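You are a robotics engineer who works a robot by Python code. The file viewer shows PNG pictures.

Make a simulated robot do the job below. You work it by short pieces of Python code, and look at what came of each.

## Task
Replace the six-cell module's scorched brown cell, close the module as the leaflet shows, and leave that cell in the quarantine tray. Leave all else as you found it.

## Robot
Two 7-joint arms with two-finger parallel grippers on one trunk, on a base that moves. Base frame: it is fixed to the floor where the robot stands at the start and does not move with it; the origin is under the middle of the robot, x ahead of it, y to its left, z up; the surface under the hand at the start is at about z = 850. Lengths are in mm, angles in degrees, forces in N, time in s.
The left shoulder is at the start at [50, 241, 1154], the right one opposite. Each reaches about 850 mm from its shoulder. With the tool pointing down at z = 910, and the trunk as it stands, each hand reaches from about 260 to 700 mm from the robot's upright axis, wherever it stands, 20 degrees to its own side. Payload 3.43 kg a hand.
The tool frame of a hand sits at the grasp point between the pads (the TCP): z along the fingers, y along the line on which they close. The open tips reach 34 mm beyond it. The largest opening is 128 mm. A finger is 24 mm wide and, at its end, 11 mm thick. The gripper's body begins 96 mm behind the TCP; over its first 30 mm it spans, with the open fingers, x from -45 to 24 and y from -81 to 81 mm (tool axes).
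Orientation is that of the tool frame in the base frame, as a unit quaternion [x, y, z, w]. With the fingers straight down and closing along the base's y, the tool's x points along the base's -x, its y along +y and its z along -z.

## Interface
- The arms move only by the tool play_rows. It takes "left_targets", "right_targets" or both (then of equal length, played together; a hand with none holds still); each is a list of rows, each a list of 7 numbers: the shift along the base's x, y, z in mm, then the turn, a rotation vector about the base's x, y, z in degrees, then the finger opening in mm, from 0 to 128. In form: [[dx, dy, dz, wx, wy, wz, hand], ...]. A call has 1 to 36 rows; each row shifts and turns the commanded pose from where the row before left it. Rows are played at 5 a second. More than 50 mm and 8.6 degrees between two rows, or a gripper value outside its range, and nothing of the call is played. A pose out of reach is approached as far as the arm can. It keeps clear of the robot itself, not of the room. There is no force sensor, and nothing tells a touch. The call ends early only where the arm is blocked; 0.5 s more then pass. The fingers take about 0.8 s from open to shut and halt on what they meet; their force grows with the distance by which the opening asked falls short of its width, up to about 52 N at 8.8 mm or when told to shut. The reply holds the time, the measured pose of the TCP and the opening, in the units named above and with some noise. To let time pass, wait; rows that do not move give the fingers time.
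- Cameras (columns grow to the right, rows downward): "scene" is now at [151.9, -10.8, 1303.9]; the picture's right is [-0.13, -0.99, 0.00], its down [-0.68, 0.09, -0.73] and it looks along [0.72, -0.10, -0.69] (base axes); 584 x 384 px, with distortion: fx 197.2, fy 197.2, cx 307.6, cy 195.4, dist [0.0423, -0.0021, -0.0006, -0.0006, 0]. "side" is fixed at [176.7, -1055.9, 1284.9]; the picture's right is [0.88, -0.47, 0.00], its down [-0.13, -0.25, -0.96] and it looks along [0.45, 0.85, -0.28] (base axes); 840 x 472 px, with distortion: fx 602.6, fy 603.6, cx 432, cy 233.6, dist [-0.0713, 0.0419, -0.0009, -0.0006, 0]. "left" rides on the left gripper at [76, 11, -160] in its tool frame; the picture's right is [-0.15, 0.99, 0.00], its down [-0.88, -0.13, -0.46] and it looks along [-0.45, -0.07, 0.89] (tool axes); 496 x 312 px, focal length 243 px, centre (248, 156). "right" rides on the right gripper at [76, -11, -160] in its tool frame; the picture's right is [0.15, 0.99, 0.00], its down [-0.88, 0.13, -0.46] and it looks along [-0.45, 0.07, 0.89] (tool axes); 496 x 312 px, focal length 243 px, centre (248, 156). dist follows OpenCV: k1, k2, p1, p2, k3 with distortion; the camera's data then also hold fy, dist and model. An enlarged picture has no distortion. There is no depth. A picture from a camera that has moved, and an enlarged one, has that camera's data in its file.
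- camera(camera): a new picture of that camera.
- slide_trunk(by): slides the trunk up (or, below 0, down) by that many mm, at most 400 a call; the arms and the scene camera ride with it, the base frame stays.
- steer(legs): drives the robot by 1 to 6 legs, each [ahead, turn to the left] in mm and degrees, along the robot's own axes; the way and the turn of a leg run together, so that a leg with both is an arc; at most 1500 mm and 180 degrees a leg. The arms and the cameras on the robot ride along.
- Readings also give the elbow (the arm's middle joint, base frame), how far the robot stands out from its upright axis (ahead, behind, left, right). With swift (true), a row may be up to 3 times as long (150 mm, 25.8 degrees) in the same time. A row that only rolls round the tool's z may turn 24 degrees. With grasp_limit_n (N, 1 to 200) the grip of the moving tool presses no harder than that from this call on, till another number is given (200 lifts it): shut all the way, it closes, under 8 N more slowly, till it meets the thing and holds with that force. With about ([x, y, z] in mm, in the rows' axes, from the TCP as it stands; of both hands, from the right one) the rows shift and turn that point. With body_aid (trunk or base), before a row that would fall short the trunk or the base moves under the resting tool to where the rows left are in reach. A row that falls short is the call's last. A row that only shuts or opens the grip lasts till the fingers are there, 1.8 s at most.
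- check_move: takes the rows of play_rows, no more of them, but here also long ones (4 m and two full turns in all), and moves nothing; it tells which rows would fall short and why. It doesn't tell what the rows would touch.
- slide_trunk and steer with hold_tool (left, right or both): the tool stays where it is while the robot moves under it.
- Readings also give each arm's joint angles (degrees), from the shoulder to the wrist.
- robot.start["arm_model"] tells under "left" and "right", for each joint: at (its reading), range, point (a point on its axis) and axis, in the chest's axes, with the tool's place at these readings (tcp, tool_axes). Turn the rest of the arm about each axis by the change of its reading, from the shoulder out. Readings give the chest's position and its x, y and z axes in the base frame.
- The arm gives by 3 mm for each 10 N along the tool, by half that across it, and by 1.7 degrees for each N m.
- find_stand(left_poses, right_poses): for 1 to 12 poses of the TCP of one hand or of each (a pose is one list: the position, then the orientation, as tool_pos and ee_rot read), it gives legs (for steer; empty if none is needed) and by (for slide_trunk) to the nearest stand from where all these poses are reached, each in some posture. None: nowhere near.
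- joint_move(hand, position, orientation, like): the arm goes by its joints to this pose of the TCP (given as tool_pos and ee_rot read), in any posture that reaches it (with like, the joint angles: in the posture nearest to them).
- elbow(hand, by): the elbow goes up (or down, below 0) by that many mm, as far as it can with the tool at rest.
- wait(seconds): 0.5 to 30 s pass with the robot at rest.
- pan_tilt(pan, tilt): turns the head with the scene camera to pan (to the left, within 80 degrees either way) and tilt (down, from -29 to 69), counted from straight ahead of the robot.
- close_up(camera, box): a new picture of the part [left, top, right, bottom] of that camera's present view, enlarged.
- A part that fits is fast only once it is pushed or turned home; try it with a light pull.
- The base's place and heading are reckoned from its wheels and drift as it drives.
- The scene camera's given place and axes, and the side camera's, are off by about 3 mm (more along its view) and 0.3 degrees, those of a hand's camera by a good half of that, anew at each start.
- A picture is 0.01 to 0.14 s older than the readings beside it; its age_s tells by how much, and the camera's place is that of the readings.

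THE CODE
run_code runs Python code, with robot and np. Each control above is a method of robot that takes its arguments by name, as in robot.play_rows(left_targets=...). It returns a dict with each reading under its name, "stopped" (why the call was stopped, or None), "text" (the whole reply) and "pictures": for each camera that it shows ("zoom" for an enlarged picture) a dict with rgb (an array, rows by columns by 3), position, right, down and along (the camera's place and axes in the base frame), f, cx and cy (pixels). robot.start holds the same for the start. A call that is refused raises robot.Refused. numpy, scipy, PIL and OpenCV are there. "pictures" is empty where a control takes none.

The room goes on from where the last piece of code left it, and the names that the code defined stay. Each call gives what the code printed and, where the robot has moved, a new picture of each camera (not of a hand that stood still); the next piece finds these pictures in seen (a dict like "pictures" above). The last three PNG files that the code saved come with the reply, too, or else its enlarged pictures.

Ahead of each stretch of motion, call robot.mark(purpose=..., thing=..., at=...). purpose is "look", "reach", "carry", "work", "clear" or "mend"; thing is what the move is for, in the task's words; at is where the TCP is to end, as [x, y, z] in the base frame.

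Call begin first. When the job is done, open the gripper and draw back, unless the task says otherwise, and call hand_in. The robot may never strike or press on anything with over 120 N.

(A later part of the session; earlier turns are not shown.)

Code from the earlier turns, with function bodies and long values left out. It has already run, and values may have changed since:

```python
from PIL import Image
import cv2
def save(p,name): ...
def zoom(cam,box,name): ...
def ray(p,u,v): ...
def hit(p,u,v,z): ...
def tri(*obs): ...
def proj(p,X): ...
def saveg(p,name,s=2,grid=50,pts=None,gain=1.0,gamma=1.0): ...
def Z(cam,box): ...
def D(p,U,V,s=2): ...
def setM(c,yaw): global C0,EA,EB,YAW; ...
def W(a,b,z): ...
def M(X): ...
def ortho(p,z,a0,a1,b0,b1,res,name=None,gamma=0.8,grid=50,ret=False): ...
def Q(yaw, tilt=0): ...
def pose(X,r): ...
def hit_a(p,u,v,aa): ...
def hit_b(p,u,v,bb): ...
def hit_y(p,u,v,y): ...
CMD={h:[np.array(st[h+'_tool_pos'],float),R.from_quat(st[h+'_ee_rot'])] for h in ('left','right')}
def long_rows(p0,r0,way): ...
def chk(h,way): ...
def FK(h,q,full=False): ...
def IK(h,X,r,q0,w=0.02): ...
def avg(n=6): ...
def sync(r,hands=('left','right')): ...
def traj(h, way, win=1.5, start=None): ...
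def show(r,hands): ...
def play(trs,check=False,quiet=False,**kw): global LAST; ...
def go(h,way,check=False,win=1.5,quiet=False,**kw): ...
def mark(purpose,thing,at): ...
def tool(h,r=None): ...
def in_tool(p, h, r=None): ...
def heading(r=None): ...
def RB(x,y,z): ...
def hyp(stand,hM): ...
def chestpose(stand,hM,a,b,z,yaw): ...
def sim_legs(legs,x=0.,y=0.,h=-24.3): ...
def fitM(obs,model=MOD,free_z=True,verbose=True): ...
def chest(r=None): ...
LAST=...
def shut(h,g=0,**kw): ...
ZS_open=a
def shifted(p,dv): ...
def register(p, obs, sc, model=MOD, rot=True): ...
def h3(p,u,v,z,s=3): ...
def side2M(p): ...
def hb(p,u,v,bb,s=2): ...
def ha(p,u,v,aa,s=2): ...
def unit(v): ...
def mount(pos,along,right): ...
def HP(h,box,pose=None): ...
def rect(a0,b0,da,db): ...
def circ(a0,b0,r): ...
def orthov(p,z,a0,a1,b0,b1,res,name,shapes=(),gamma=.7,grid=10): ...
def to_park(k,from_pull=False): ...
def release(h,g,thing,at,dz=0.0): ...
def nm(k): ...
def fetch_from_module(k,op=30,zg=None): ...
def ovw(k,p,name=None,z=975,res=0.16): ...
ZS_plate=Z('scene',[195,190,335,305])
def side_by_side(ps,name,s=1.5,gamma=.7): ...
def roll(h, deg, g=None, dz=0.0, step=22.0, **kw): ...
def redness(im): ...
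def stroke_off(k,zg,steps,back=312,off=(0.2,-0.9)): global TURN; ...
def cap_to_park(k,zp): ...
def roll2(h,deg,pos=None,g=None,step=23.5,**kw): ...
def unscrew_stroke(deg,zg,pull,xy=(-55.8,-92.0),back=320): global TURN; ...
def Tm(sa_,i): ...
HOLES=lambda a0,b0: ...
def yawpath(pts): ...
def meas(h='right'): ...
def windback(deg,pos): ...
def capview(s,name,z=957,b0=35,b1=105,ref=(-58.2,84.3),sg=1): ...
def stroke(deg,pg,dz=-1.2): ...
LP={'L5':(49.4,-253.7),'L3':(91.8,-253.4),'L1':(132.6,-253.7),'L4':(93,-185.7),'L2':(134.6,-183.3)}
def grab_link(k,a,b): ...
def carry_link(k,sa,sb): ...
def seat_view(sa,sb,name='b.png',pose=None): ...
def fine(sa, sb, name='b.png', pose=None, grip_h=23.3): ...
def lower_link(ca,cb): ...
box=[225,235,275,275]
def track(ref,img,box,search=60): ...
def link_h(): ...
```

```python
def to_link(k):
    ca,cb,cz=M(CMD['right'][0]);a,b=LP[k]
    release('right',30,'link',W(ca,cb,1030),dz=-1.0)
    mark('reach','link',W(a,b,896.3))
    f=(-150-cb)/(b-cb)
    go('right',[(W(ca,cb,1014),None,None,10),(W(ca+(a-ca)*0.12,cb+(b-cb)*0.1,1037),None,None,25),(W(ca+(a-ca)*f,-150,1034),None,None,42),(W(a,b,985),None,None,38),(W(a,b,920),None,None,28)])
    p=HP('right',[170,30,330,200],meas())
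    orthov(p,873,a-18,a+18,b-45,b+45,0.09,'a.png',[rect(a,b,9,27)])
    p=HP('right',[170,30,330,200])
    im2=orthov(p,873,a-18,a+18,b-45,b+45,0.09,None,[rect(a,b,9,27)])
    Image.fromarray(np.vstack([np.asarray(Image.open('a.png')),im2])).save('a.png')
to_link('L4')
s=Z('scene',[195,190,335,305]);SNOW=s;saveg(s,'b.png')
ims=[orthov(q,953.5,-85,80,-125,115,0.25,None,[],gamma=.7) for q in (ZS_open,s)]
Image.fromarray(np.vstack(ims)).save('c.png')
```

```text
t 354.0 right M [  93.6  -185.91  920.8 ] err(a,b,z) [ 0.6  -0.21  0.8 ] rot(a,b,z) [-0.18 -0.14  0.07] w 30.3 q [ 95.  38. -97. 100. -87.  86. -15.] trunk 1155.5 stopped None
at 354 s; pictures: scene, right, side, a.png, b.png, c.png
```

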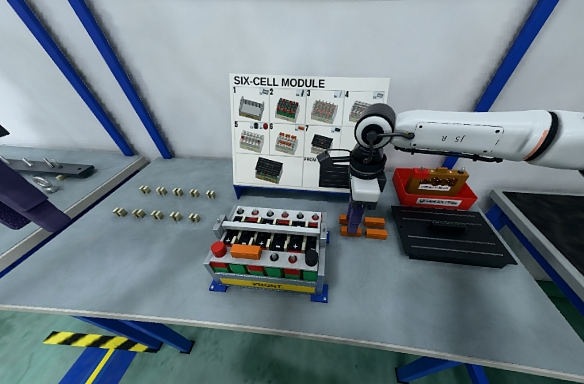

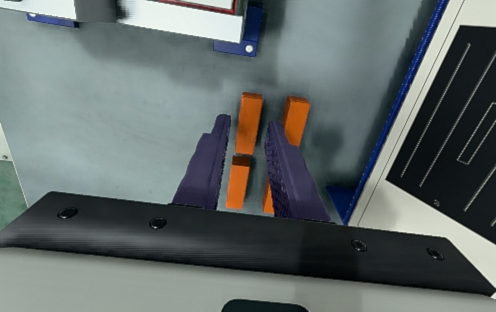

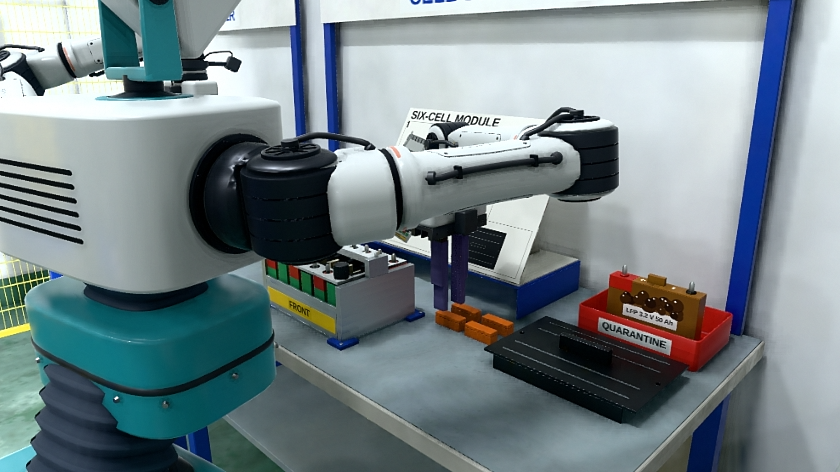

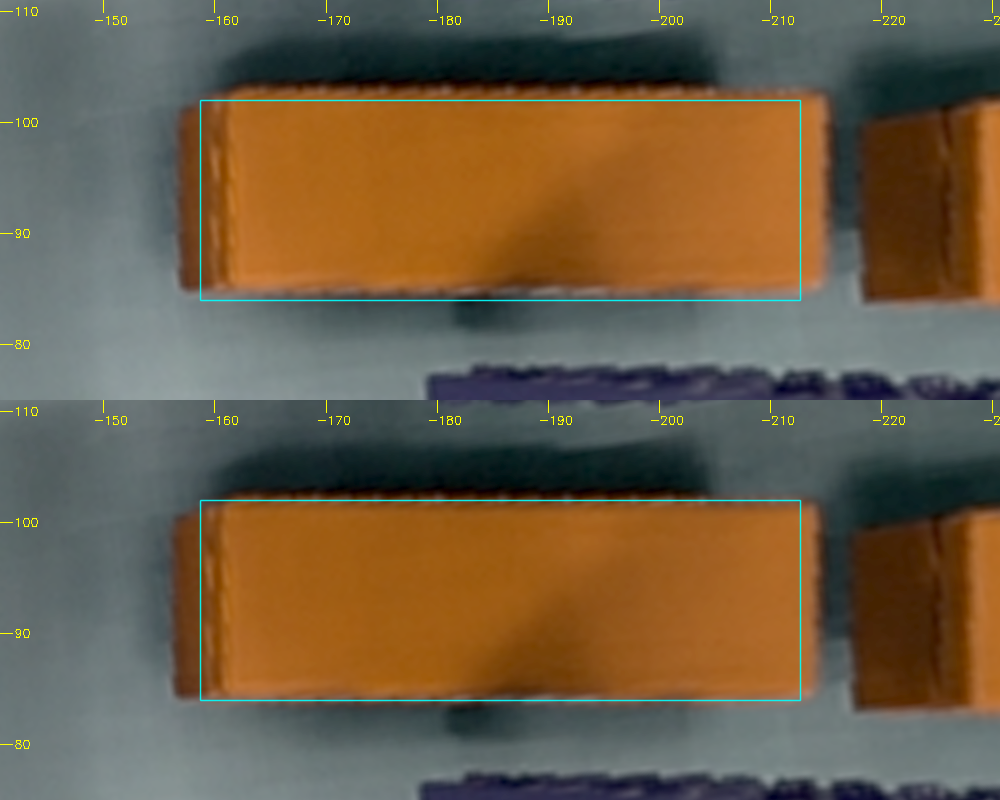

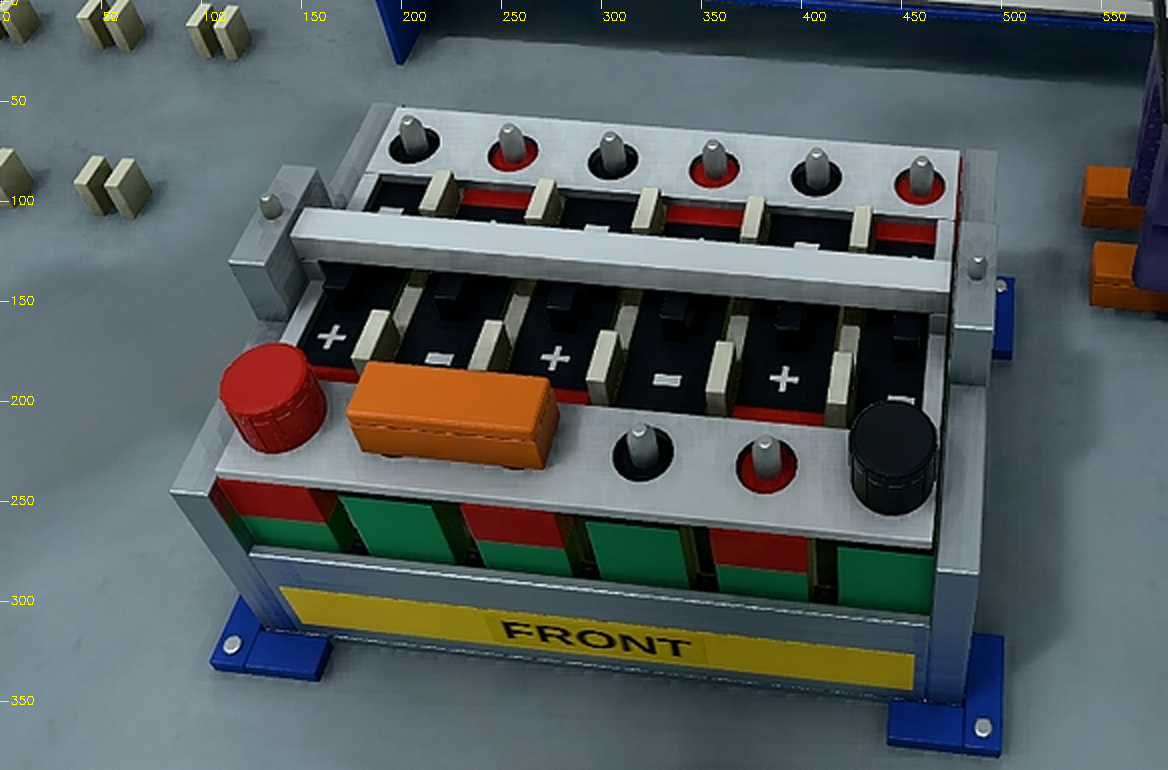

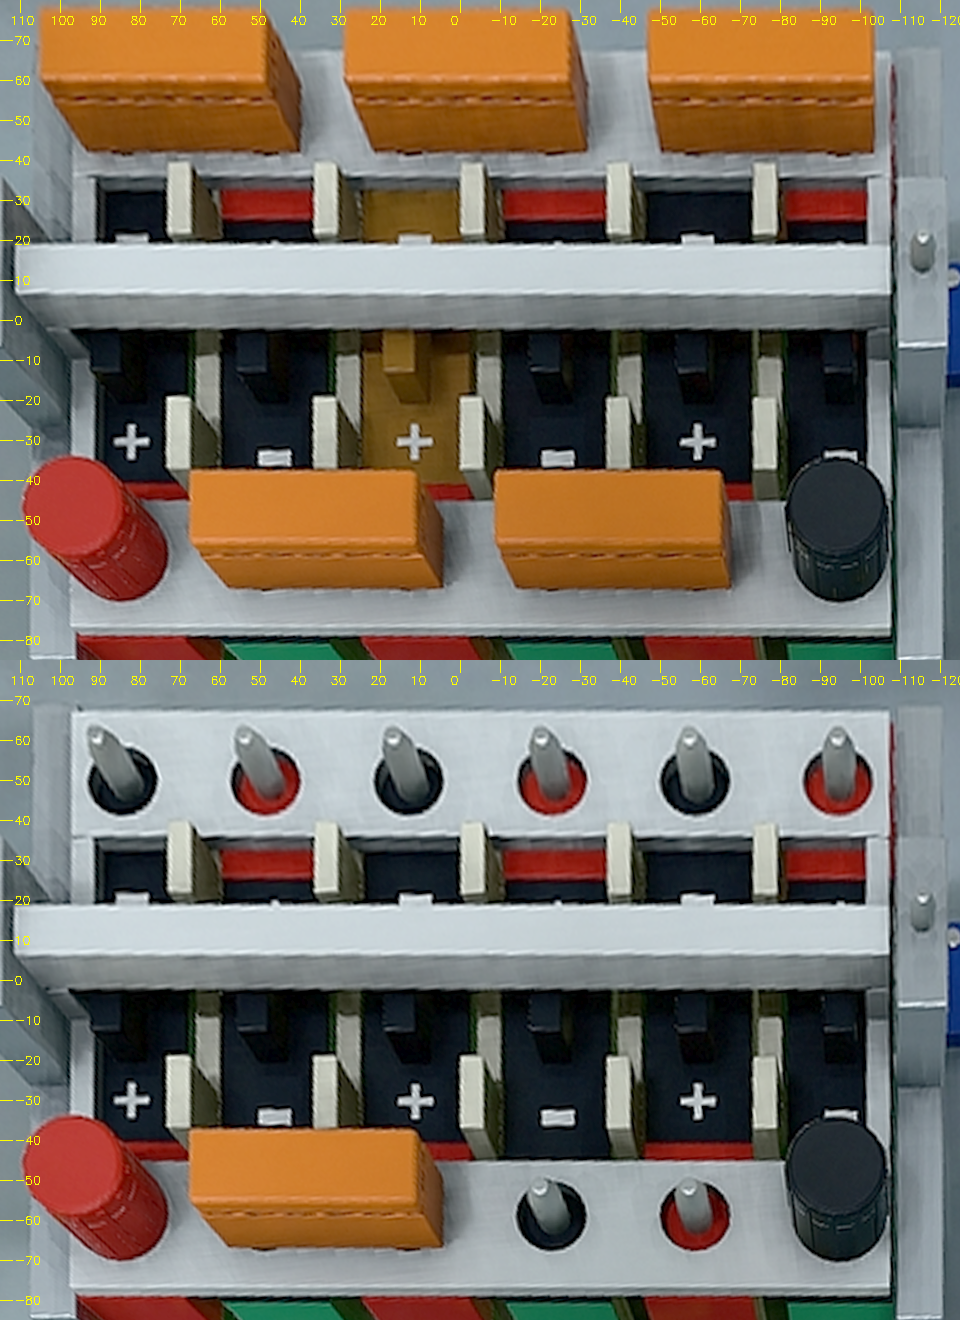

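```python
def o(q,z,a0,a1,b0,b1,res=0.1):
    return cv2.cvtColor(ortho(q,z,a0,a1,b0,b1,res,None,1.0,0,True),cv2.COLOR_RGB2GRAY).astype('float32')
def shift(q0,q1,z,a0,a1,b0,b1,res=0.1):
    A=o(q0,z,a0,a1,b0,b1,res);B=o(q1,z,a0,a1,b0,b1,res)
    w=np.eye(2,3,dtype='float32')
    try:
        cc,w=cv2.findTransformECC(A,B,w,cv2.MOTION_TRANSLATION,(3,200,1e-6),None,5)
    except Exception as e: return None
    return np.round([-w[1,2]*res,-w[0,2]*res,cc],2)
regs={'plus1':(948.5,-37,-23,74,90),'plus5':(948.5,-37,-23,-67,-51),'minus4':(948.5,-39,-28,-32,-17),'minus2':(948.5,-39,-28,38,53),
 'right pin':(978,-12,12,-121,-109),'front right wall':(945,-88,-72,-122,-108),
 'plate FL corner':(953.5,-79,-70,88,98),'plate RL corner':(953.5,62,72,92,101),'plate RR corner':(953.5,62,72,-107.5,-100),'bar L':(976,-14,6,90,100),'bar R':(976,-14,6,-108,-98),
 'hole r2':(953.5,38,52,36,60),'hole r4':(953.5,38,52,-35,-11),'hole f4':(953.5,-69,-56,-35,-13),'hole f5':(953.5,-69,-56,-70,-48)}
for ref,n in ((ZS_plate,'plate'),(ZS_open,'open')):
    print(n)
    for k,v in regs.items(): print('  ',k,shift(ref,SNOW,*v))
ims=[orthov(q,953.5,-85,80,-125,115,0.25,None,[],gamma=.7) for q in (ZS_plate,SNOW)]
Image.fromarray(np.vstack(ims)).save('c.png')
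```

```text
plate
   plus1 [ 0.33 -0.01  0.99]
   plus5 [0.2  0.02 0.99]
   minus4 [0.21 0.03 1.  ]
   minus2 [ 0.33 -0.11  0.63]
   right pin [0.23 0.01 0.94]
   front right wall [0.2  0.08 0.99]
   plate FL corner [-0.16  0.13  0.93]
   plate RL corner [-0.31  0.38  0.95]
   plate RR corner [0.05 0.27 0.97]
   bar L [-0.24  0.24  0.99]
   bar R [0.04 0.32 0.99]
   hole r2 [-0.09  0.31  0.99]
   hole r4 [-0.01  0.3   0.99]
   hole f4 [0.03 0.22 0.99]
   hole f5 [0.06 0.19 0.99]
open
   plus1 [ 0.28 -0.04  0.99]
   plus5 [ 0.15 -0.02  0.76]
   minus4 [ 0.18 -0.04  0.64]
   minus2 [ 0.22 -0.03  0.99]
   right pin [0.06 0.02 0.94]
   front right wall [0.14 0.03 0.99]
   plate FL corner [-0.17  0.15  0.92]
   plate RL corner None
   plate RR corner [-0.16  5.37  0.89]
   bar L [-0.24  0.25  0.99]
   bar R [0.01 0.29 0.99]
   hole r2 [0.51 0.71 0.65]
   hole r4 [0.4  0.55 0.62]
   hole f4 [0.85 3.46 0.35]
   hole f5 [0.7  2.84 0.43]
at 354 s; pictures: c.png
```

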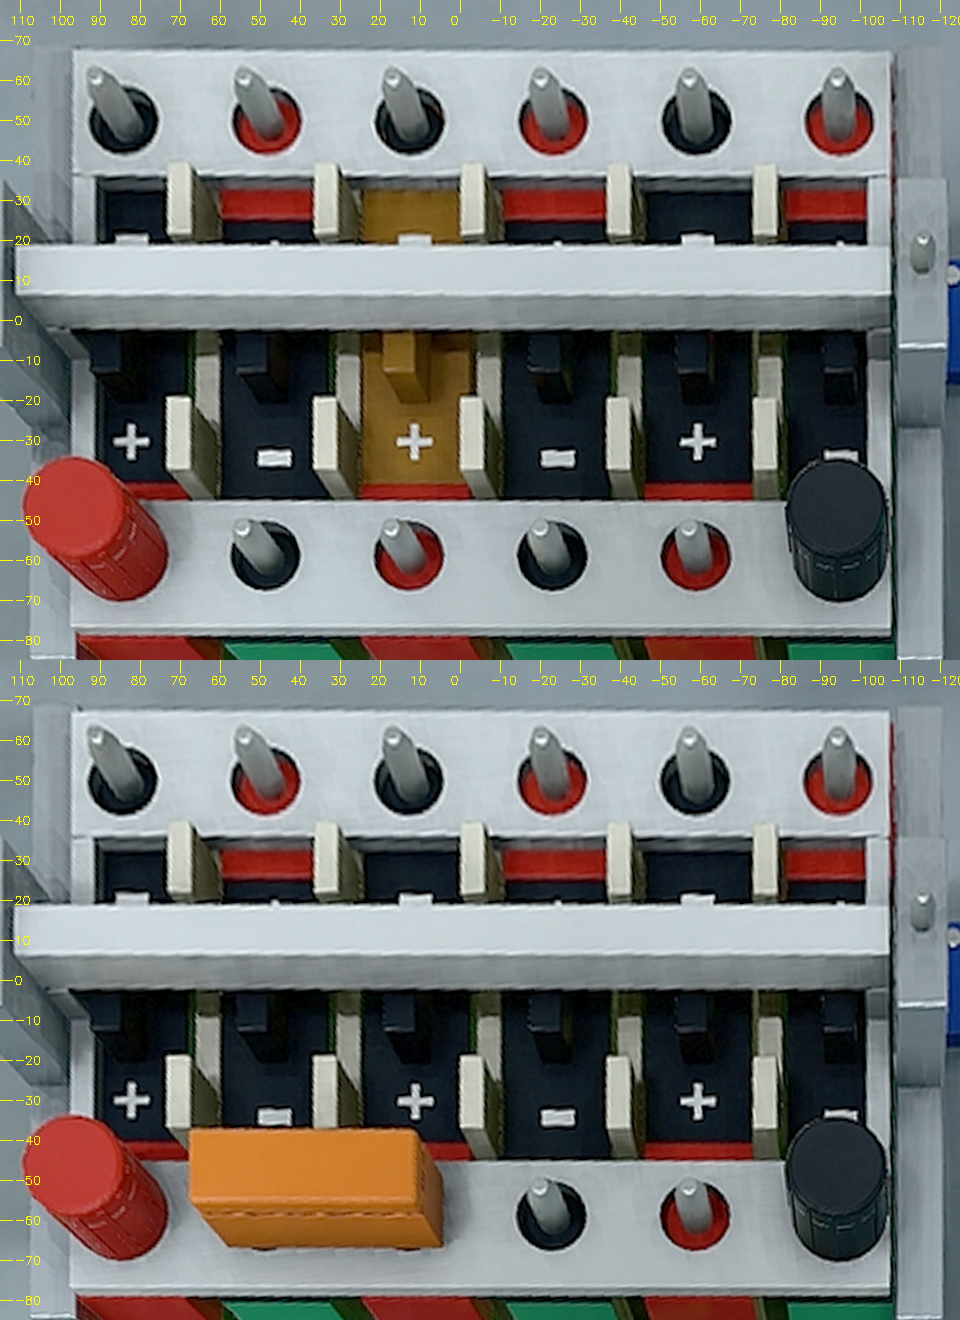

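```python
regs={'plus1':(948.5,-37,-23,74,90),'front right wall':(945,-88,-72,-122,-108),'sep1':(961,-35,-20,63,74),'sep2':(961,-35,-20,27,38),
 'link top L':(975,-70,-52,48,62),'link bottom R':(975,-80,-66,-6,6),'link top R':(975,-62,-52,-4,8),
 'red top':(975,-66,-46,84,100),'black top':(975,-64,-44,-104,-84)}
for k,v in regs.items(): print('  ',k,shift(ZS_open,SNOW,*v))
regs={'plus3':(948.5,-36,-24,4,17),'plus1':(948.5,-37,-23,74,90),'plus5':(948.5,-37,-23,-67,-51),'tip r3':(966.5,48,58,8,18),'tip r4':(966.5,48,58,-28,-18),'tip r2':(966.5,48,58,44,54)}
for k,v in regs.items(): print('  ',k,shift(ZS_plate,SNOW,*v))
ims=[orthov(q,975,-85,-35,-115,105,0.15,None,[],gamma=.7) for q in (ZS_open,SNOW)]
Image.fromarray(np.vstack(ims)).save('c.png')
```

```text
plus1 [ 0.28 -0.04  0.99]
   front right wall [0.14 0.03 0.99]
   sep1 [ 0.25 -0.02  1.  ]
   sep2 [ 0.26 -0.03  1.  ]
   link top L [0.13 0.01 0.98]
   link bottom R [0.13 0.04 0.93]
   link top R [-1.32 -0.17  0.93]
   red top [0.21 0.1  0.91]
   black top [0.16 0.04 0.98]
   plus3 [ 0.19 -0.19  0.93]
   plus1 [ 0.33 -0.01  0.99]
   plus5 [0.2  0.02 0.99]
   tip r3 [ 0.   -0.12  0.96]
   tip r4 [ 0.04 -0.09  0.97]
   tip r2 [-0.05 -0.15  0.93]
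at 354 s; pictures: c.png
```

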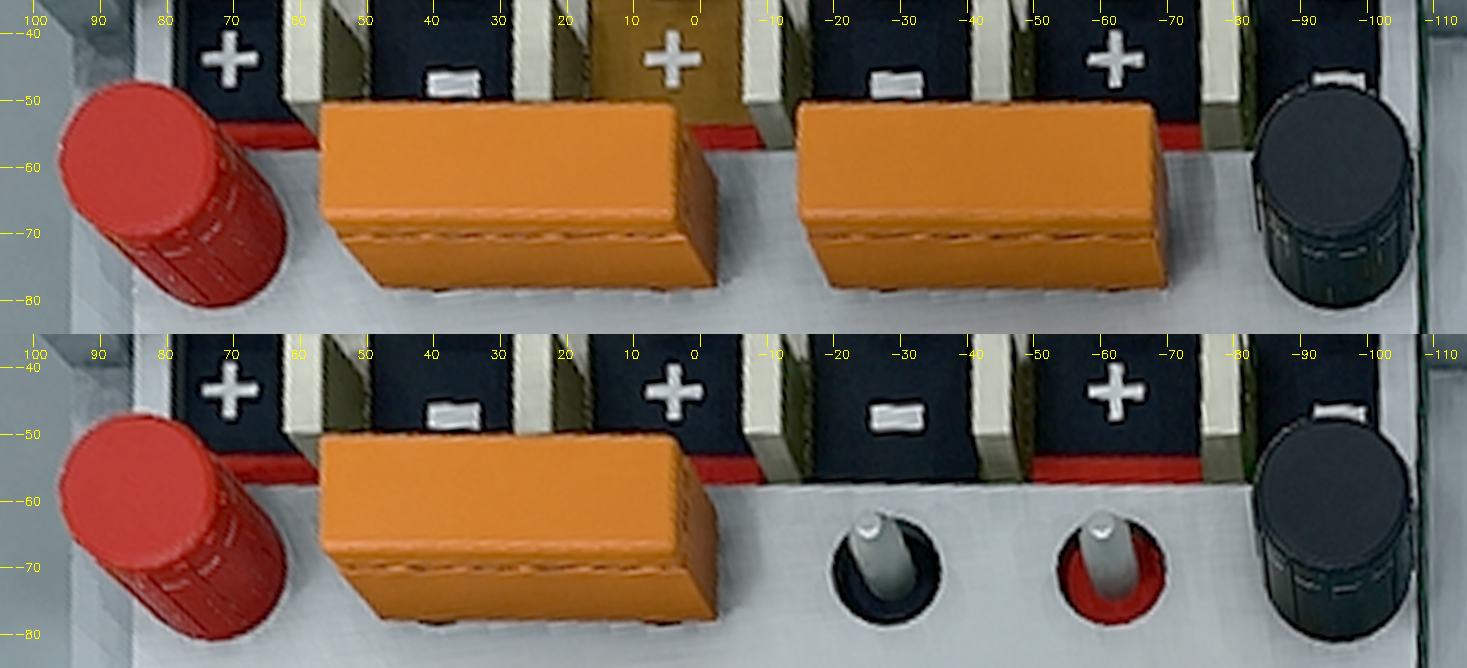

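```python
import os,glob
print(os.getcwd());fs=sorted(os.listdir('.'));print(len(fs),fs[:20],fs[-40:])
```

```text
/workdir/runs/start0
13 ['.link', '.mark', '.new', '.shown', 'a.png', 'b.png', 'c.png', 'now.json', 'pics', 'printed.txt', 'z1.png', 'z2.png', 'z3.png'] ['.link', '.mark', '.new', '.shown', 'a.png', 'b.png', 'c.png', 'now.json', 'pics', 'printed.txt', 'z1.png', 'z2.png', 'z3.png']
at 354 s; pictures: none, as the robot has not moved
```

```python
fs=sorted([f for f in os.listdir('pics') if f.endswith('.png')]);print(len(fs))
zs=[f for f in fs if 'zoom' in f]
im=Image.open('pics/'+zs[-1]);print(im.info)
```

```text
618
{}
at 354 s; pictures: none, as the robot has not moved
```

```python
al=sorted(os.listdir('pics'));print(len(al),al[-14:])
js=[f for f in al if not f.endswith('.png')];print(len(js),js[-3:])
if js: print(open('pics/'+js[-1]).read()[:600])
```

```text
1236 ['584_zoom.json', '584_zoom.png', '585_zoom.json', '585_zoom.png', '586_zoom.json', '586_zoom.png', '587_left.json', '587_left.png', '587_right.json', '587_right.png', '587_scene.json', '587_scene.png', '587_side.json', '587_side.png']
618 ['587_right.json', '587_scene.json', '587_side.json']
{"position": [176.7, -1055.9, 1284.9], "right": [0.8844, -0.4667, 0.0], "down": [-0.1317, -0.2496, -0.9593], "along": [0.4477, 0.8485, -0.2822], "f": 602.6, "cx": 432.0, "cy": 233.6, "fy": 603.6, "dist": [-0.0713, 0.0419, -0.0009, -0.0006, 0], "model": "radial", "age_s": 0.087}
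at 354 s; pictures: none, as the robot has not moved
```

```python
import json
def load(n):
    d=json.load(open('pics/%s.json'%n));d={k:(np.array(v) if isinstance(v,list) else v) for k,v in d.items()}
    d['rgb']=np.asarray(Image.open('pics/%s.png'%n).convert('RGB'));return d
for f in zs:
    n=f[:-4];k=int(n.split('_')[0])
    if 385<=k<=440:
        d=json.load(open('pics/%s.json'%n));print(n,round(d['f']),M(np.array(d['position'])).round(1))
```

```text
385_zoom 345 [  36.  -126.9 1083.5]
386_zoom 668 [-249.  -107.6 1304.2]
390_zoom 759 [  32.1 -125.5 1055.3]
394_zoom 345 [ -63.6   12.5 1180.7]
395_zoom 1277 [-249.  -107.5 1306.1]
397_zoom 1277 [-249.  -107.5 1306.1]
398_zoom 759 [ -63.6   12.5 1180.7]
400_zoom 1277 [-250.1 -108.6 1306.5]
401_zoom 345 [ -68.3    7.4 1169. ]
403_zoom 1631 [-250.1 -108.6 1306.5]
404_zoom 345 [ -68.3    7.4 1169. ]
405_zoom 542 [ -68.3    7.4 1169. ]
406_zoom 1264 [ -68.3    7.4 1169. ]
408_zoom 1277 [-249.1 -107.3 1306.1]
409_zoom 542 [ -64.7   10.4 1160.2]
411_zoom 1264 [ -64.7   10.4 1160.2]
413_zoom 1264 [  -4.3   28.8 1159.7]
414_zoom 1277 [-249.2 -107.6 1305.2]
418_zoom 1631 [-248.9 -107.7 1305.2]
419_zoom 1264 [ -64.4   10.6 1160. ]
422_zoom 1264 [ -65.3   11.8 1158.2]
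424_zoom 1264 [  -5.6   27.6 1156.6]
427_zoom 1631 [-249.  -107.6 1304.9]
429_zoom 1264 [ -66.1   11.6 1157.9]
431_zoom 1264 [  -6.    28.5 1158. ]
435_zoom 1631 [-249.1 -107.5 1305.3]
437_zoom 1264 [ -79.7   17.9 1159. ]
439_zoom 1264 [ -84.4  157.6 1157.7]
at 354 s; pictures: none, as the robot has not moved
```

```python
for f in zs:
    n=f[:-4];k=int(n.split('_')[0])
    if 352<=k<=386:
        d=json.load(open('pics/%s.json'%n));print(n,round(d['f']),M(np.array(d['position'])).round(1))
```

```text
356_zoom 345 [ -11.5   76.2 1193.4]
357_zoom 568 [-248.9 -107.5 1304.6]
359_zoom 668 [-248.9 -107.5 1304.6]
361_zoom 668 [-248.9 -107.6 1304.6]
362_zoom 345 [ -12.2   75.3 1163.3]
365_zoom 668 [-249.5 -107.9 1304.9]
366_zoom 345 [ -10.3   75.6 1157.2]
368_zoom 1581 [-577.5 -815.8 1284.9]
369_zoom 345 [ -10.3   75.6 1157.2]
370_zoom 902 [-249.5 -107.9 1304.9]
371_zoom 345 [ -10.3   75.6 1157.2]
373_zoom 902 [-250.3 -108.3 1305. ]
374_zoom 345 [ -10.3   75.6 1157.2]
376_zoom 902 [-248.9 -107.5 1304.5]
377_zoom 345 [  -9.4   74.7 1159.7]
380_zoom 902 [-249.3 -107.7 1304.7]
381_zoom 345 [ -11.    75.9 1157. ]
385_zoom 345 [  36.  -126.9 1083.5]
386_zoom 668 [-249.  -107.6 1304.2]
at 354 s; pictures: none, as the robot has not moved
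```

```python
regs={'plus5':(948.5,-37,-23,-67,-51),'minus4':(948.5,-39,-28,-32,-17),'sep5':(961,-35,-20,-81,-70),'front right wall':(945,-88,-72,-122,-108),
 'plate RR corner':(953.5,62,72,-107.5,-100),'bar R':(976,-14,6,-108,-98),'hole f4':(953.5,-69,-56,-35,-13),'hole f5':(953.5,-69,-56,-70,-48),'hole r5':(953.5,38,52,-72,-48),
 'plus1':(948.5,-37,-23,74,90),'bar L':(976,-14,6,90,100),'plate FL corner':(953.5,-79,-70,88,98)}
for n in ('365_zoom','370_zoom','373_zoom','376_zoom','380_zoom','386_zoom'):
    q=load(n);print(n)
    print('   '+'; '.join('%s %s'%(k,shift(ZS_plate,q,*v)) for k,v in regs.items() if q['f']<700 or v[3]<0))
```

```text
365_zoom
   plus5 [0.13 0.05 0.98]; minus4 [0.15 0.07 0.97]; sep5 [0.09 0.02 0.98]; front right wall [0.14 0.08 0.98]; plate RR corner [-0.12  0.27  0.97]; bar R [-0.07  0.28  0.99]; hole f4 [-0.2   0.17  0.99]; hole f5 [-0.13  0.16  0.99]; hole r5 [-0.17  0.34  0.99]; plus1 [0.26 0.1  0.99]; bar L [-0.52  0.28  0.99]; plate FL corner [-0.34  0.13  0.88]
370_zoom
   plus5 [0.08 0.02 0.98]; minus4 [ 0.07 -0.    0.99]; sep5 [ 0.   -0.03  0.98]; front right wall [0.14 0.06 0.97]; plate RR corner [-0.14  0.1   0.96]; bar R [-0.2   0.21  0.99]; hole f4 [-0.3   0.11  0.99]; hole f5 [-0.24  0.13  0.98]; hole r5 [-0.29  0.33  0.99]
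373_zoom
   plus5 [0.05 0.02 0.98]; minus4 [0.06 0.01 0.99]; sep5 [ 0.01 -0.04  0.98]; front right wall [0.11 0.06 0.98]; plate RR corner [-0.18  0.18  0.97]; bar R [-0.23  0.2   0.99]; hole f4 [-0.28  0.14  0.99]; hole f5 [-0.24  0.15  0.98]; hole r5 [-0.33  0.34  0.99]
376_zoom
   plus5 [0.12 0.06 0.98]; minus4 [0.14 0.04 0.99]; sep5 [0.06 0.01 0.98]; front right wall [0.15 0.12 0.98]; plate RR corner [ 3.52 -0.05  0.94]; bar R [3.04 0.12 0.97]; hole f4 [2.17 0.87 0.99]; hole f5 [2.24 0.52 0.98]; hole r5 [3.08 0.68 0.99]
380_zoom
   plus5 [0.07 0.   0.98]; minus4 [ 0.07 -0.01  0.99]; sep5 [ 0.01 -0.05  0.98]; front right wall [0.11 0.04 0.97]; plate RR corner [0.1  0.15 0.96]; bar R [0.04 0.28 0.99]; hole f4 [-0.08  0.17  0.99]; hole f5 [-0.01  0.15  0.99]; hole r5 [-0.08  0.4   0.99]
386_zoom
   plus5 [0.15 0.1  0.99]; minus4 [0.16 0.12 0.99]; sep5 [0.09 0.05 0.99]; front right wall [0.1  0.14 0.98]; plate RR corner [0.09 0.45 0.97]; bar R [0.14 0.38 0.99]; hole f4 [0.03 0.23 0.99]; hole f5 [0.08 0.22 0.99]; hole r5 [0.03 0.47 0.99]; plus1 [0.24 0.1  0.99]; bar L [-0.35  0.33  0.98]; plate FL corner [-0.17  0.06  0.9 ]
at 354 s; pictures: none, as the robot has not moved
```

```python
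def link_offset(a,b):
    # centre of the held link against the TCP (commanded frame), from the top's outline
    p=HP('right',[190,60,310,200]);z=CMD['right'][0][2]-23.3
    im=ortho(p,z,a-6,a+6,b-40,b+40,0.05,None,1.0,0,True).astype(float)
    red=(im[...,0]-im[...,2]).mean(0);bb=b+40-np.arange(len(red))*0.05
    on=np.where(red>0.5*np.median(red[len(red)//2-200:len(red)//2+200]))[0]
    seg=np.split(on,np.where(np.diff(on)>1)[0]+1);seg=max(seg,key=len)
    return bb[seg[-1]]+27-b
im=grab_link('L4',93.3,-187.7);Image.fromarray(im).save('a.png')
off=link_offset(93.3,-187.7);print('offset b',off)
```

```text
t 355.8 right M [  93.86 -188.59  896.8 ] err(a,b,z) [ 0.56 -0.89  0.5 ] rot(a,b,z) [-0.18 -0.14  0.07] w 17.0 q [ 93.  39. -98. 100. -89.  84. -16.] trunk 1155.5 stopped None
offset b 0.6499999999999773
at 356 s; pictures: scene, right, side, a.png
```

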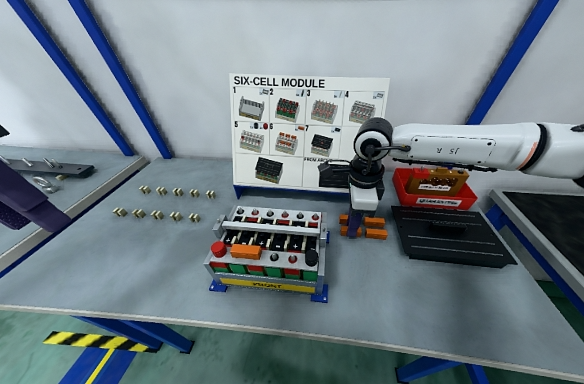

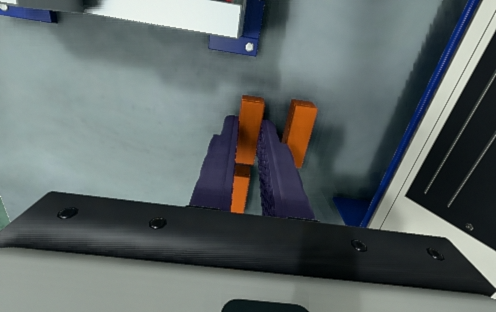

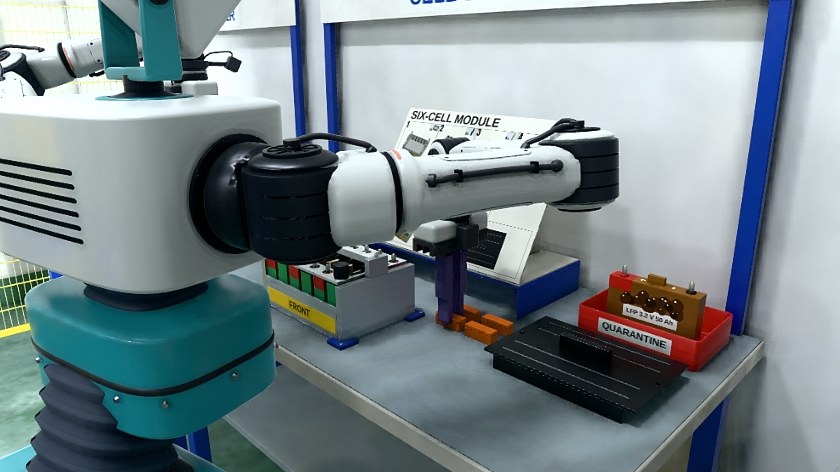

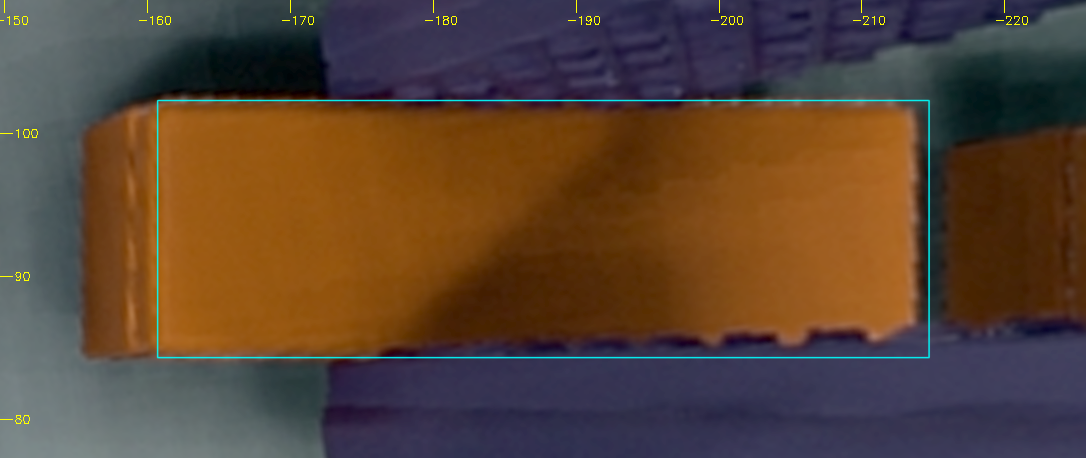

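```python
def carry_link(sa,sb,off):
    a,b,_=M(CMD['right'][0]);cb=sb-off
    mark('carry','link',W(sa,cb,997))
    f=(-150-b)/(cb-b)
    f=min(f,0.6)
    go('right',[(W(a,b,925),None,None,16),(W(a+(sa-a)*f*0.4,b+(-150-b)*0.5,1020),None,None,36),(W(a+(sa-a)*f,-150,1048),None,None,36),(W(sa,cb-6,1046),None,None,40),(W(sa,cb,1030),None,None,12),(W(sa,cb,1012.5),None,None,6.5)])
    fine(sa,sb)
carry_link(-56.0,-35.7,0.7)
```

```text
t 359.3 right M [ -55.1  -36.3 1013.3] err(a,b,z) [0.9 0.1 0.8] rot(a,b,z) [-0.18 -0.14  0.07] w 17.0 q [106.  12. -89. 104. -74.  91.  15.] trunk 1156.1 stopped None
at 359 s; pictures: scene, right, side, b.png
```

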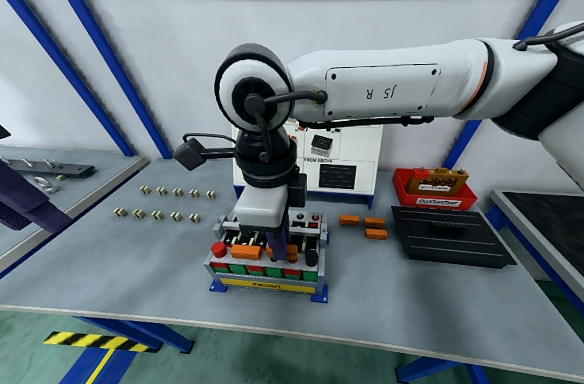

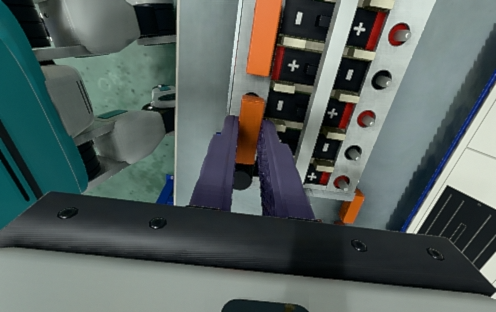

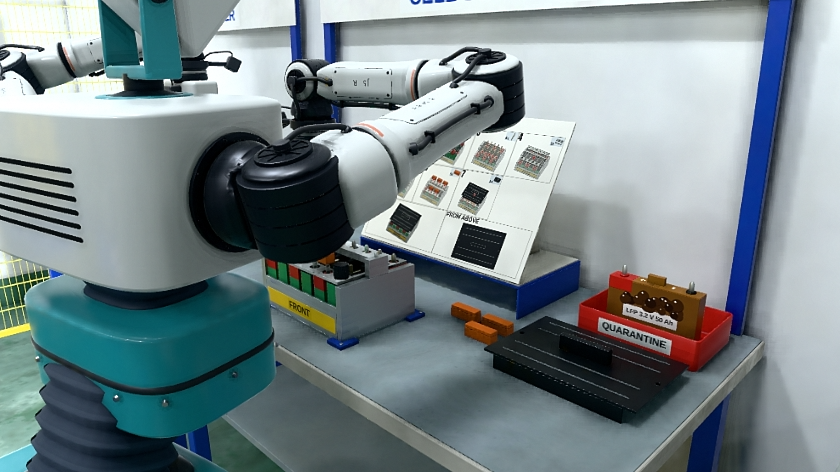

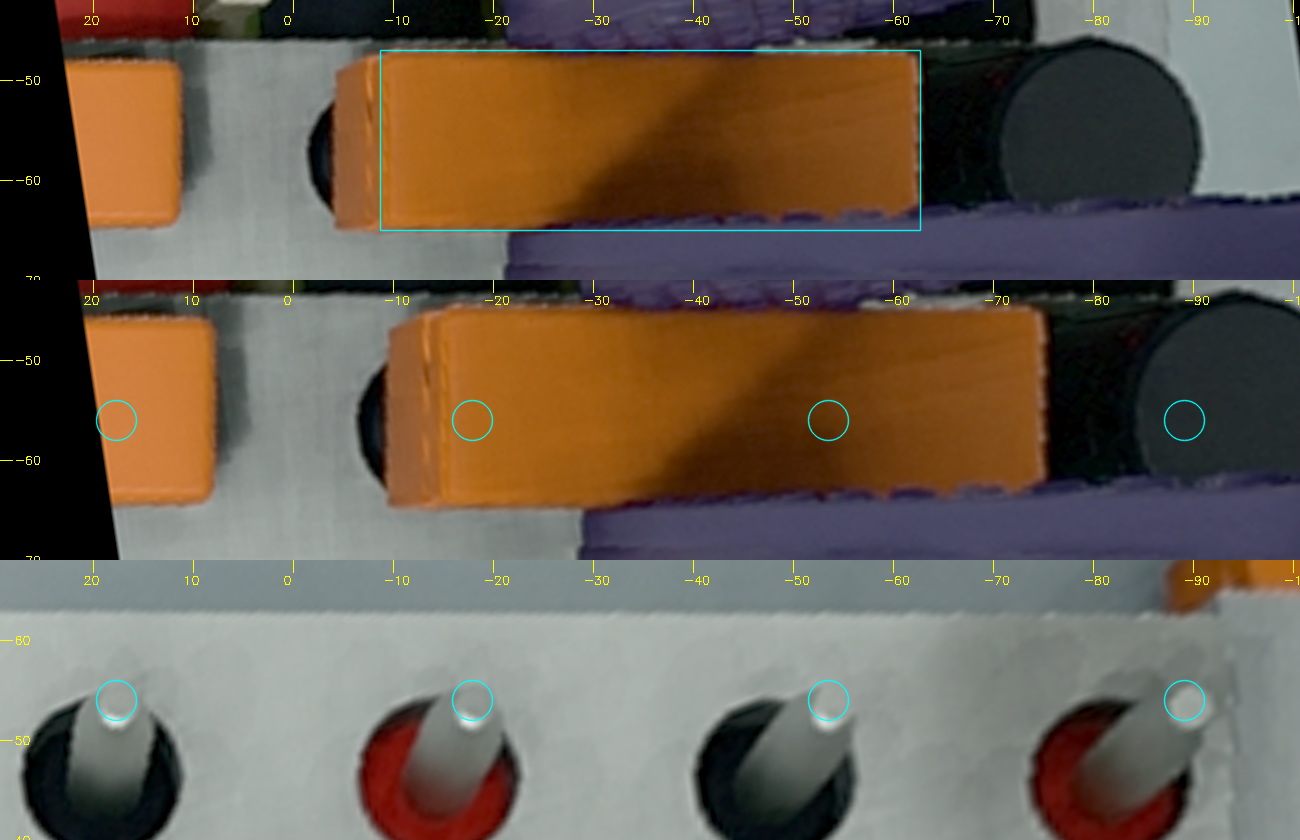

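```python
def seat_link(ca,cb,sbox):
    go('right',[(W(ca,cb,1004),None,None,3)],win=0,quiet=True)
    z=meas()[0][2];print('at 1004:',M(meas()[0]).round(1))
    if z-1004>3.4: print('caught');return False
    mark('work','link',W(ca,cb,997))
    go('right',[(W(ca,cb,992),None,None,3)],win=0)
    zs=meas()[0][2];s0=Z('scene',sbox);h0=HP('right',[190,40,400,200])
    if zs>999.5: print('not down');side_by_side([s0],'a.png',1.5);return False
    zp=float(np.clip(zs+1.7,998.4,999.2))
    go('right',[(W(ca,cb,996),None,None,4),(W(ca,cb,zp),None,None,1.5)],win=0)
    s1=Z('scene',sbox);h1=HP('right',[190,40,400,200])
    print('pull to',zp,'moved',round(meas()[0][2]-zs,2),'hand view shift px',track(h0,h1,(300,40,470,200),20))
    side_by_side([s0,s1],'a.png',1.4);return True
seat_link(-56.2,-36.4,[255,235,325,282])
```

```text
at 1004: [ -56.8  -38.2 1006.1]
t 361.3 right M [-54.88 -38.76 997.3 ] err(a,b,z) [ 1.32 -2.36  5.3 ] rot(a,b,z) [-0.09 -0.07  0.07] w 17.0 q [106.  12. -91. 104. -75.  88.  15.] trunk 1154.5 stopped None
t 362.1 right M [-54.85 -38.67 997.3 ] err(a,b,z) [ 1.35 -2.27 -1.7 ] rot(a,b,z) [-0.09 -0.07  0.07] w 17.0 q [106.  12. -91. 104. -75.  88.  15.] trunk 1154.1 stopped None
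pull to 999.0 moved 0.0 hand view shift px (array([0.03, 0.05]), np.float32(0.9994963))
at 362 s; pictures: scene, right, side, a.png
```

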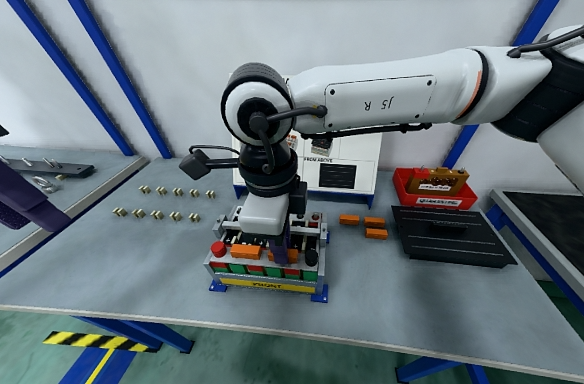

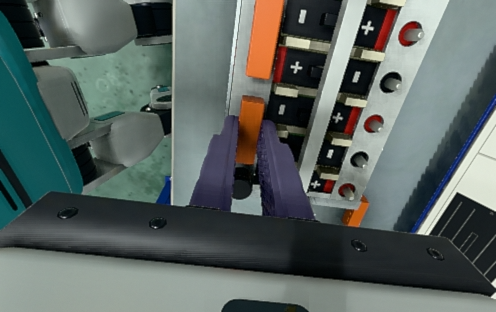

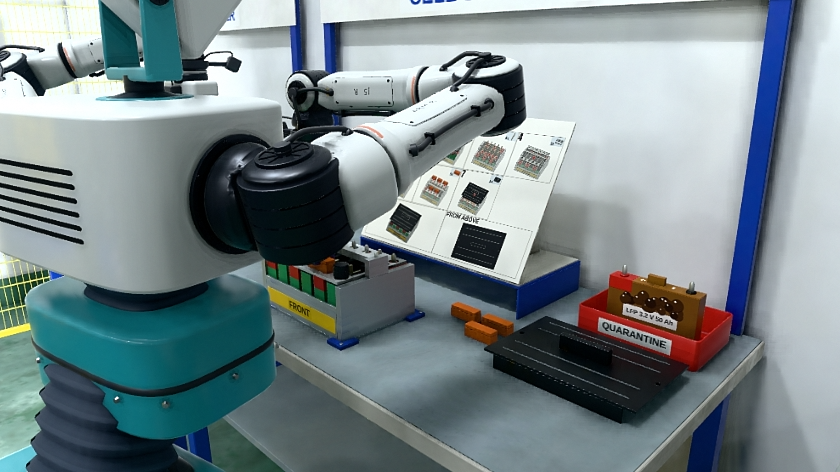

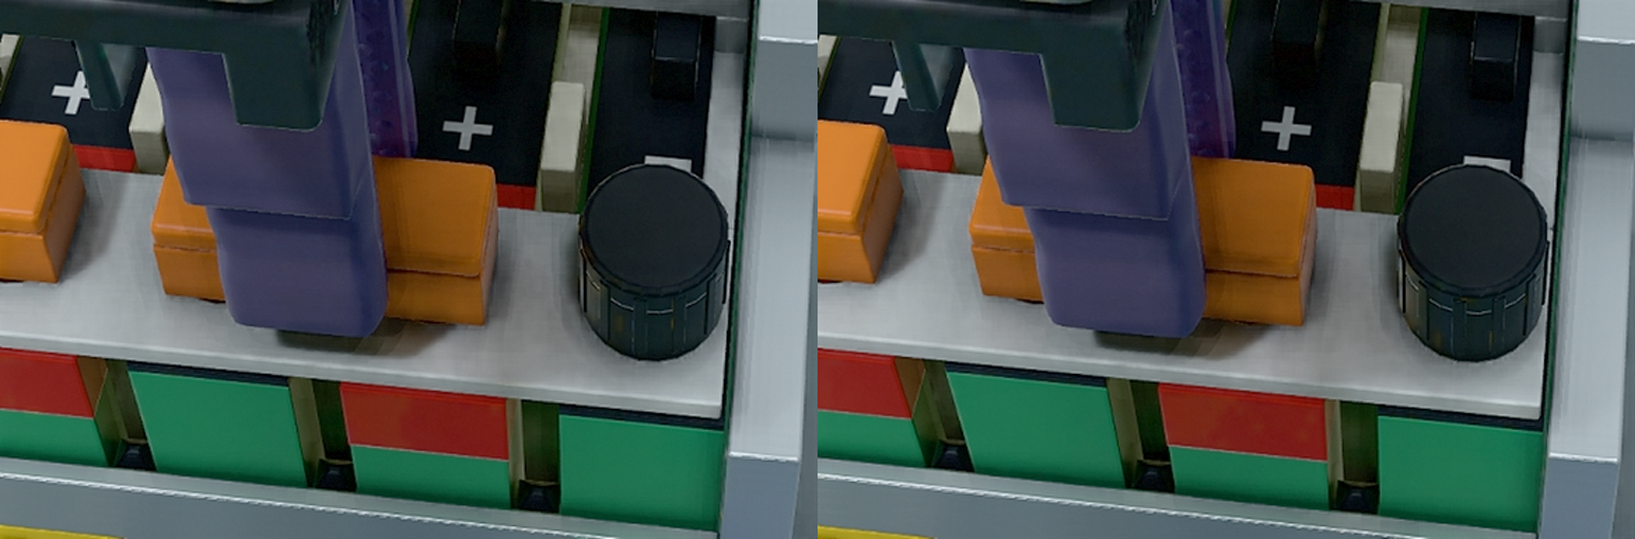

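```python
LP.update({'L3':(92.2,-255.3),'L1':(133,-255.5),'L2':(134.9,-185.1)})
to_link('L3')
```

```text
t 366.1 right M [  91.09 -256.98  921.2 ] err(a,b,z) [-1.11 -1.68  1.2 ] rot(a,b,z) [-0.09 -0.07  0.07] w 29.8 q [ 94.  51. -95. 106. -88.  87. -21.] trunk 1156.6 stopped None
at 366 s; pictures: scene, right, side, a.png
```

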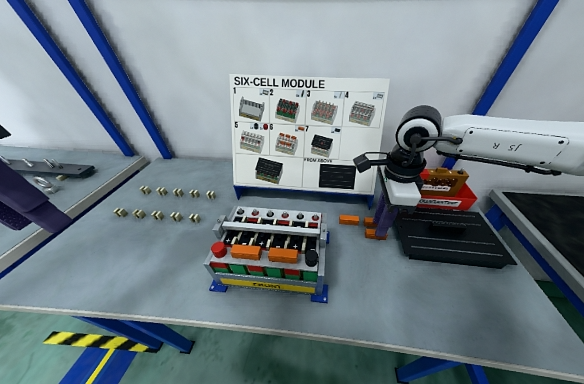

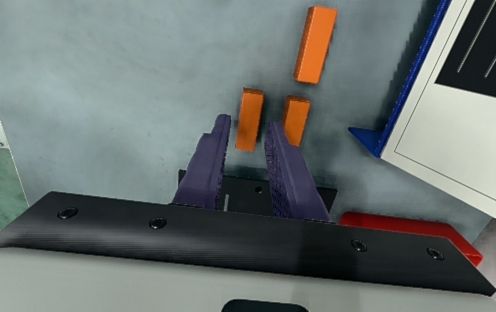

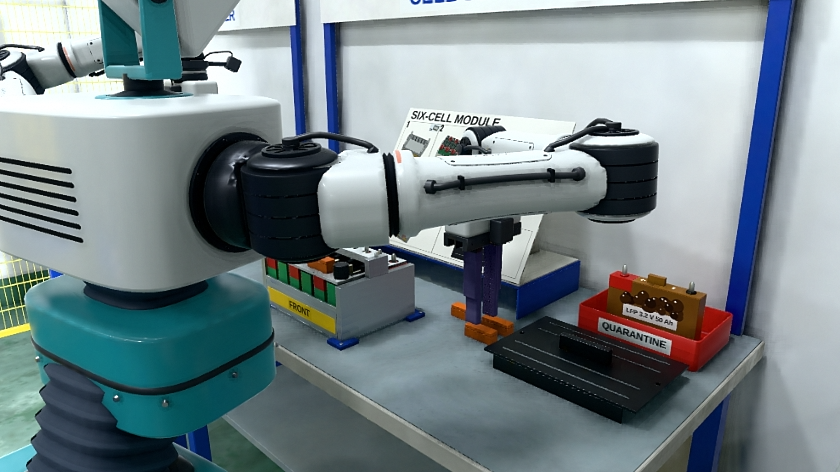

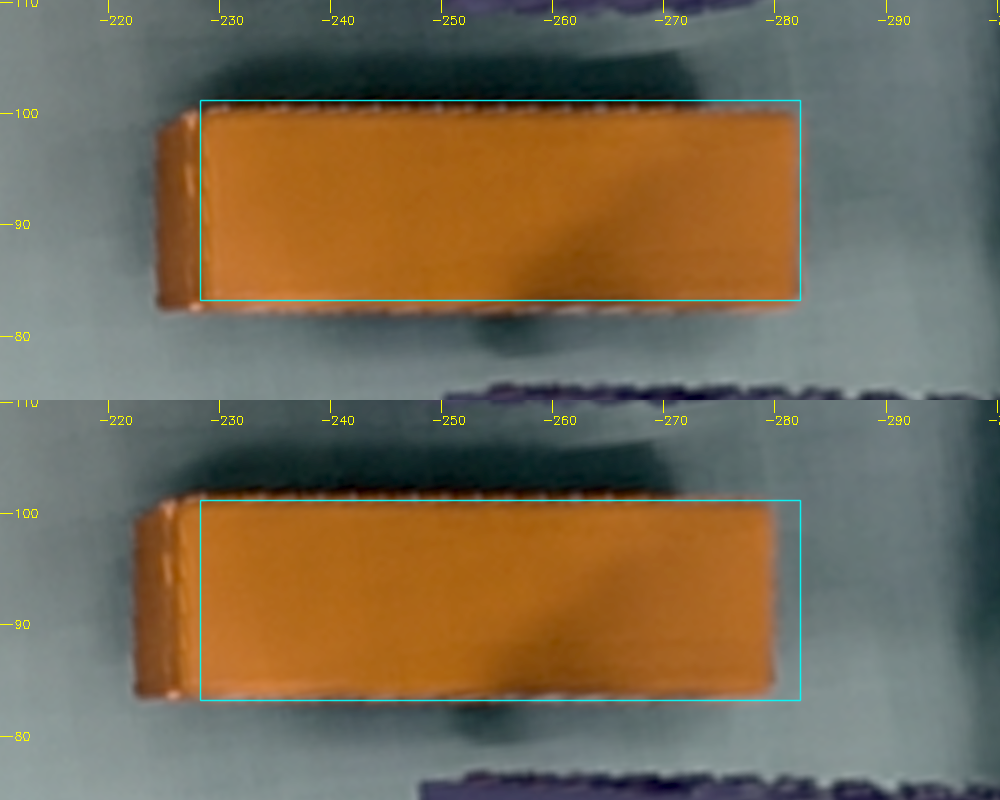

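```python
im=grab_link('L3',92.0,-255.0);Image.fromarray(im).save('a.png')
off=link_offset(92.0,-255.0);print('offset b',off)
assert abs(off)<4 and 15.5<LAST['right_width']<19
carry_link(53.8,71.2,off)
```

```text
t 368.0 right M [  92.19 -255.01  896.9 ] err(a,b,z) [ 0.19 -0.01  0.6 ] rot(a,b,z) [-0.09 -0.07  0.07] w 16.9 q [ 93.  50. -98. 106. -90.  84. -21.] trunk 1154.5 stopped None
offset b 0.8000000000000114
t 372.0 right M [  54.6    69.08 1011.8 ] err(a,b,z) [ 0.8  -1.32 -0.7 ] rot(a,b,z) [-0.09 -0.07 -0.09] w 16.9 q [102.  -9. -91.  56. -79.  95. -11.] trunk 1156.2 stopped None
at 372 s; pictures: scene, right, side, a.png, b.png
```

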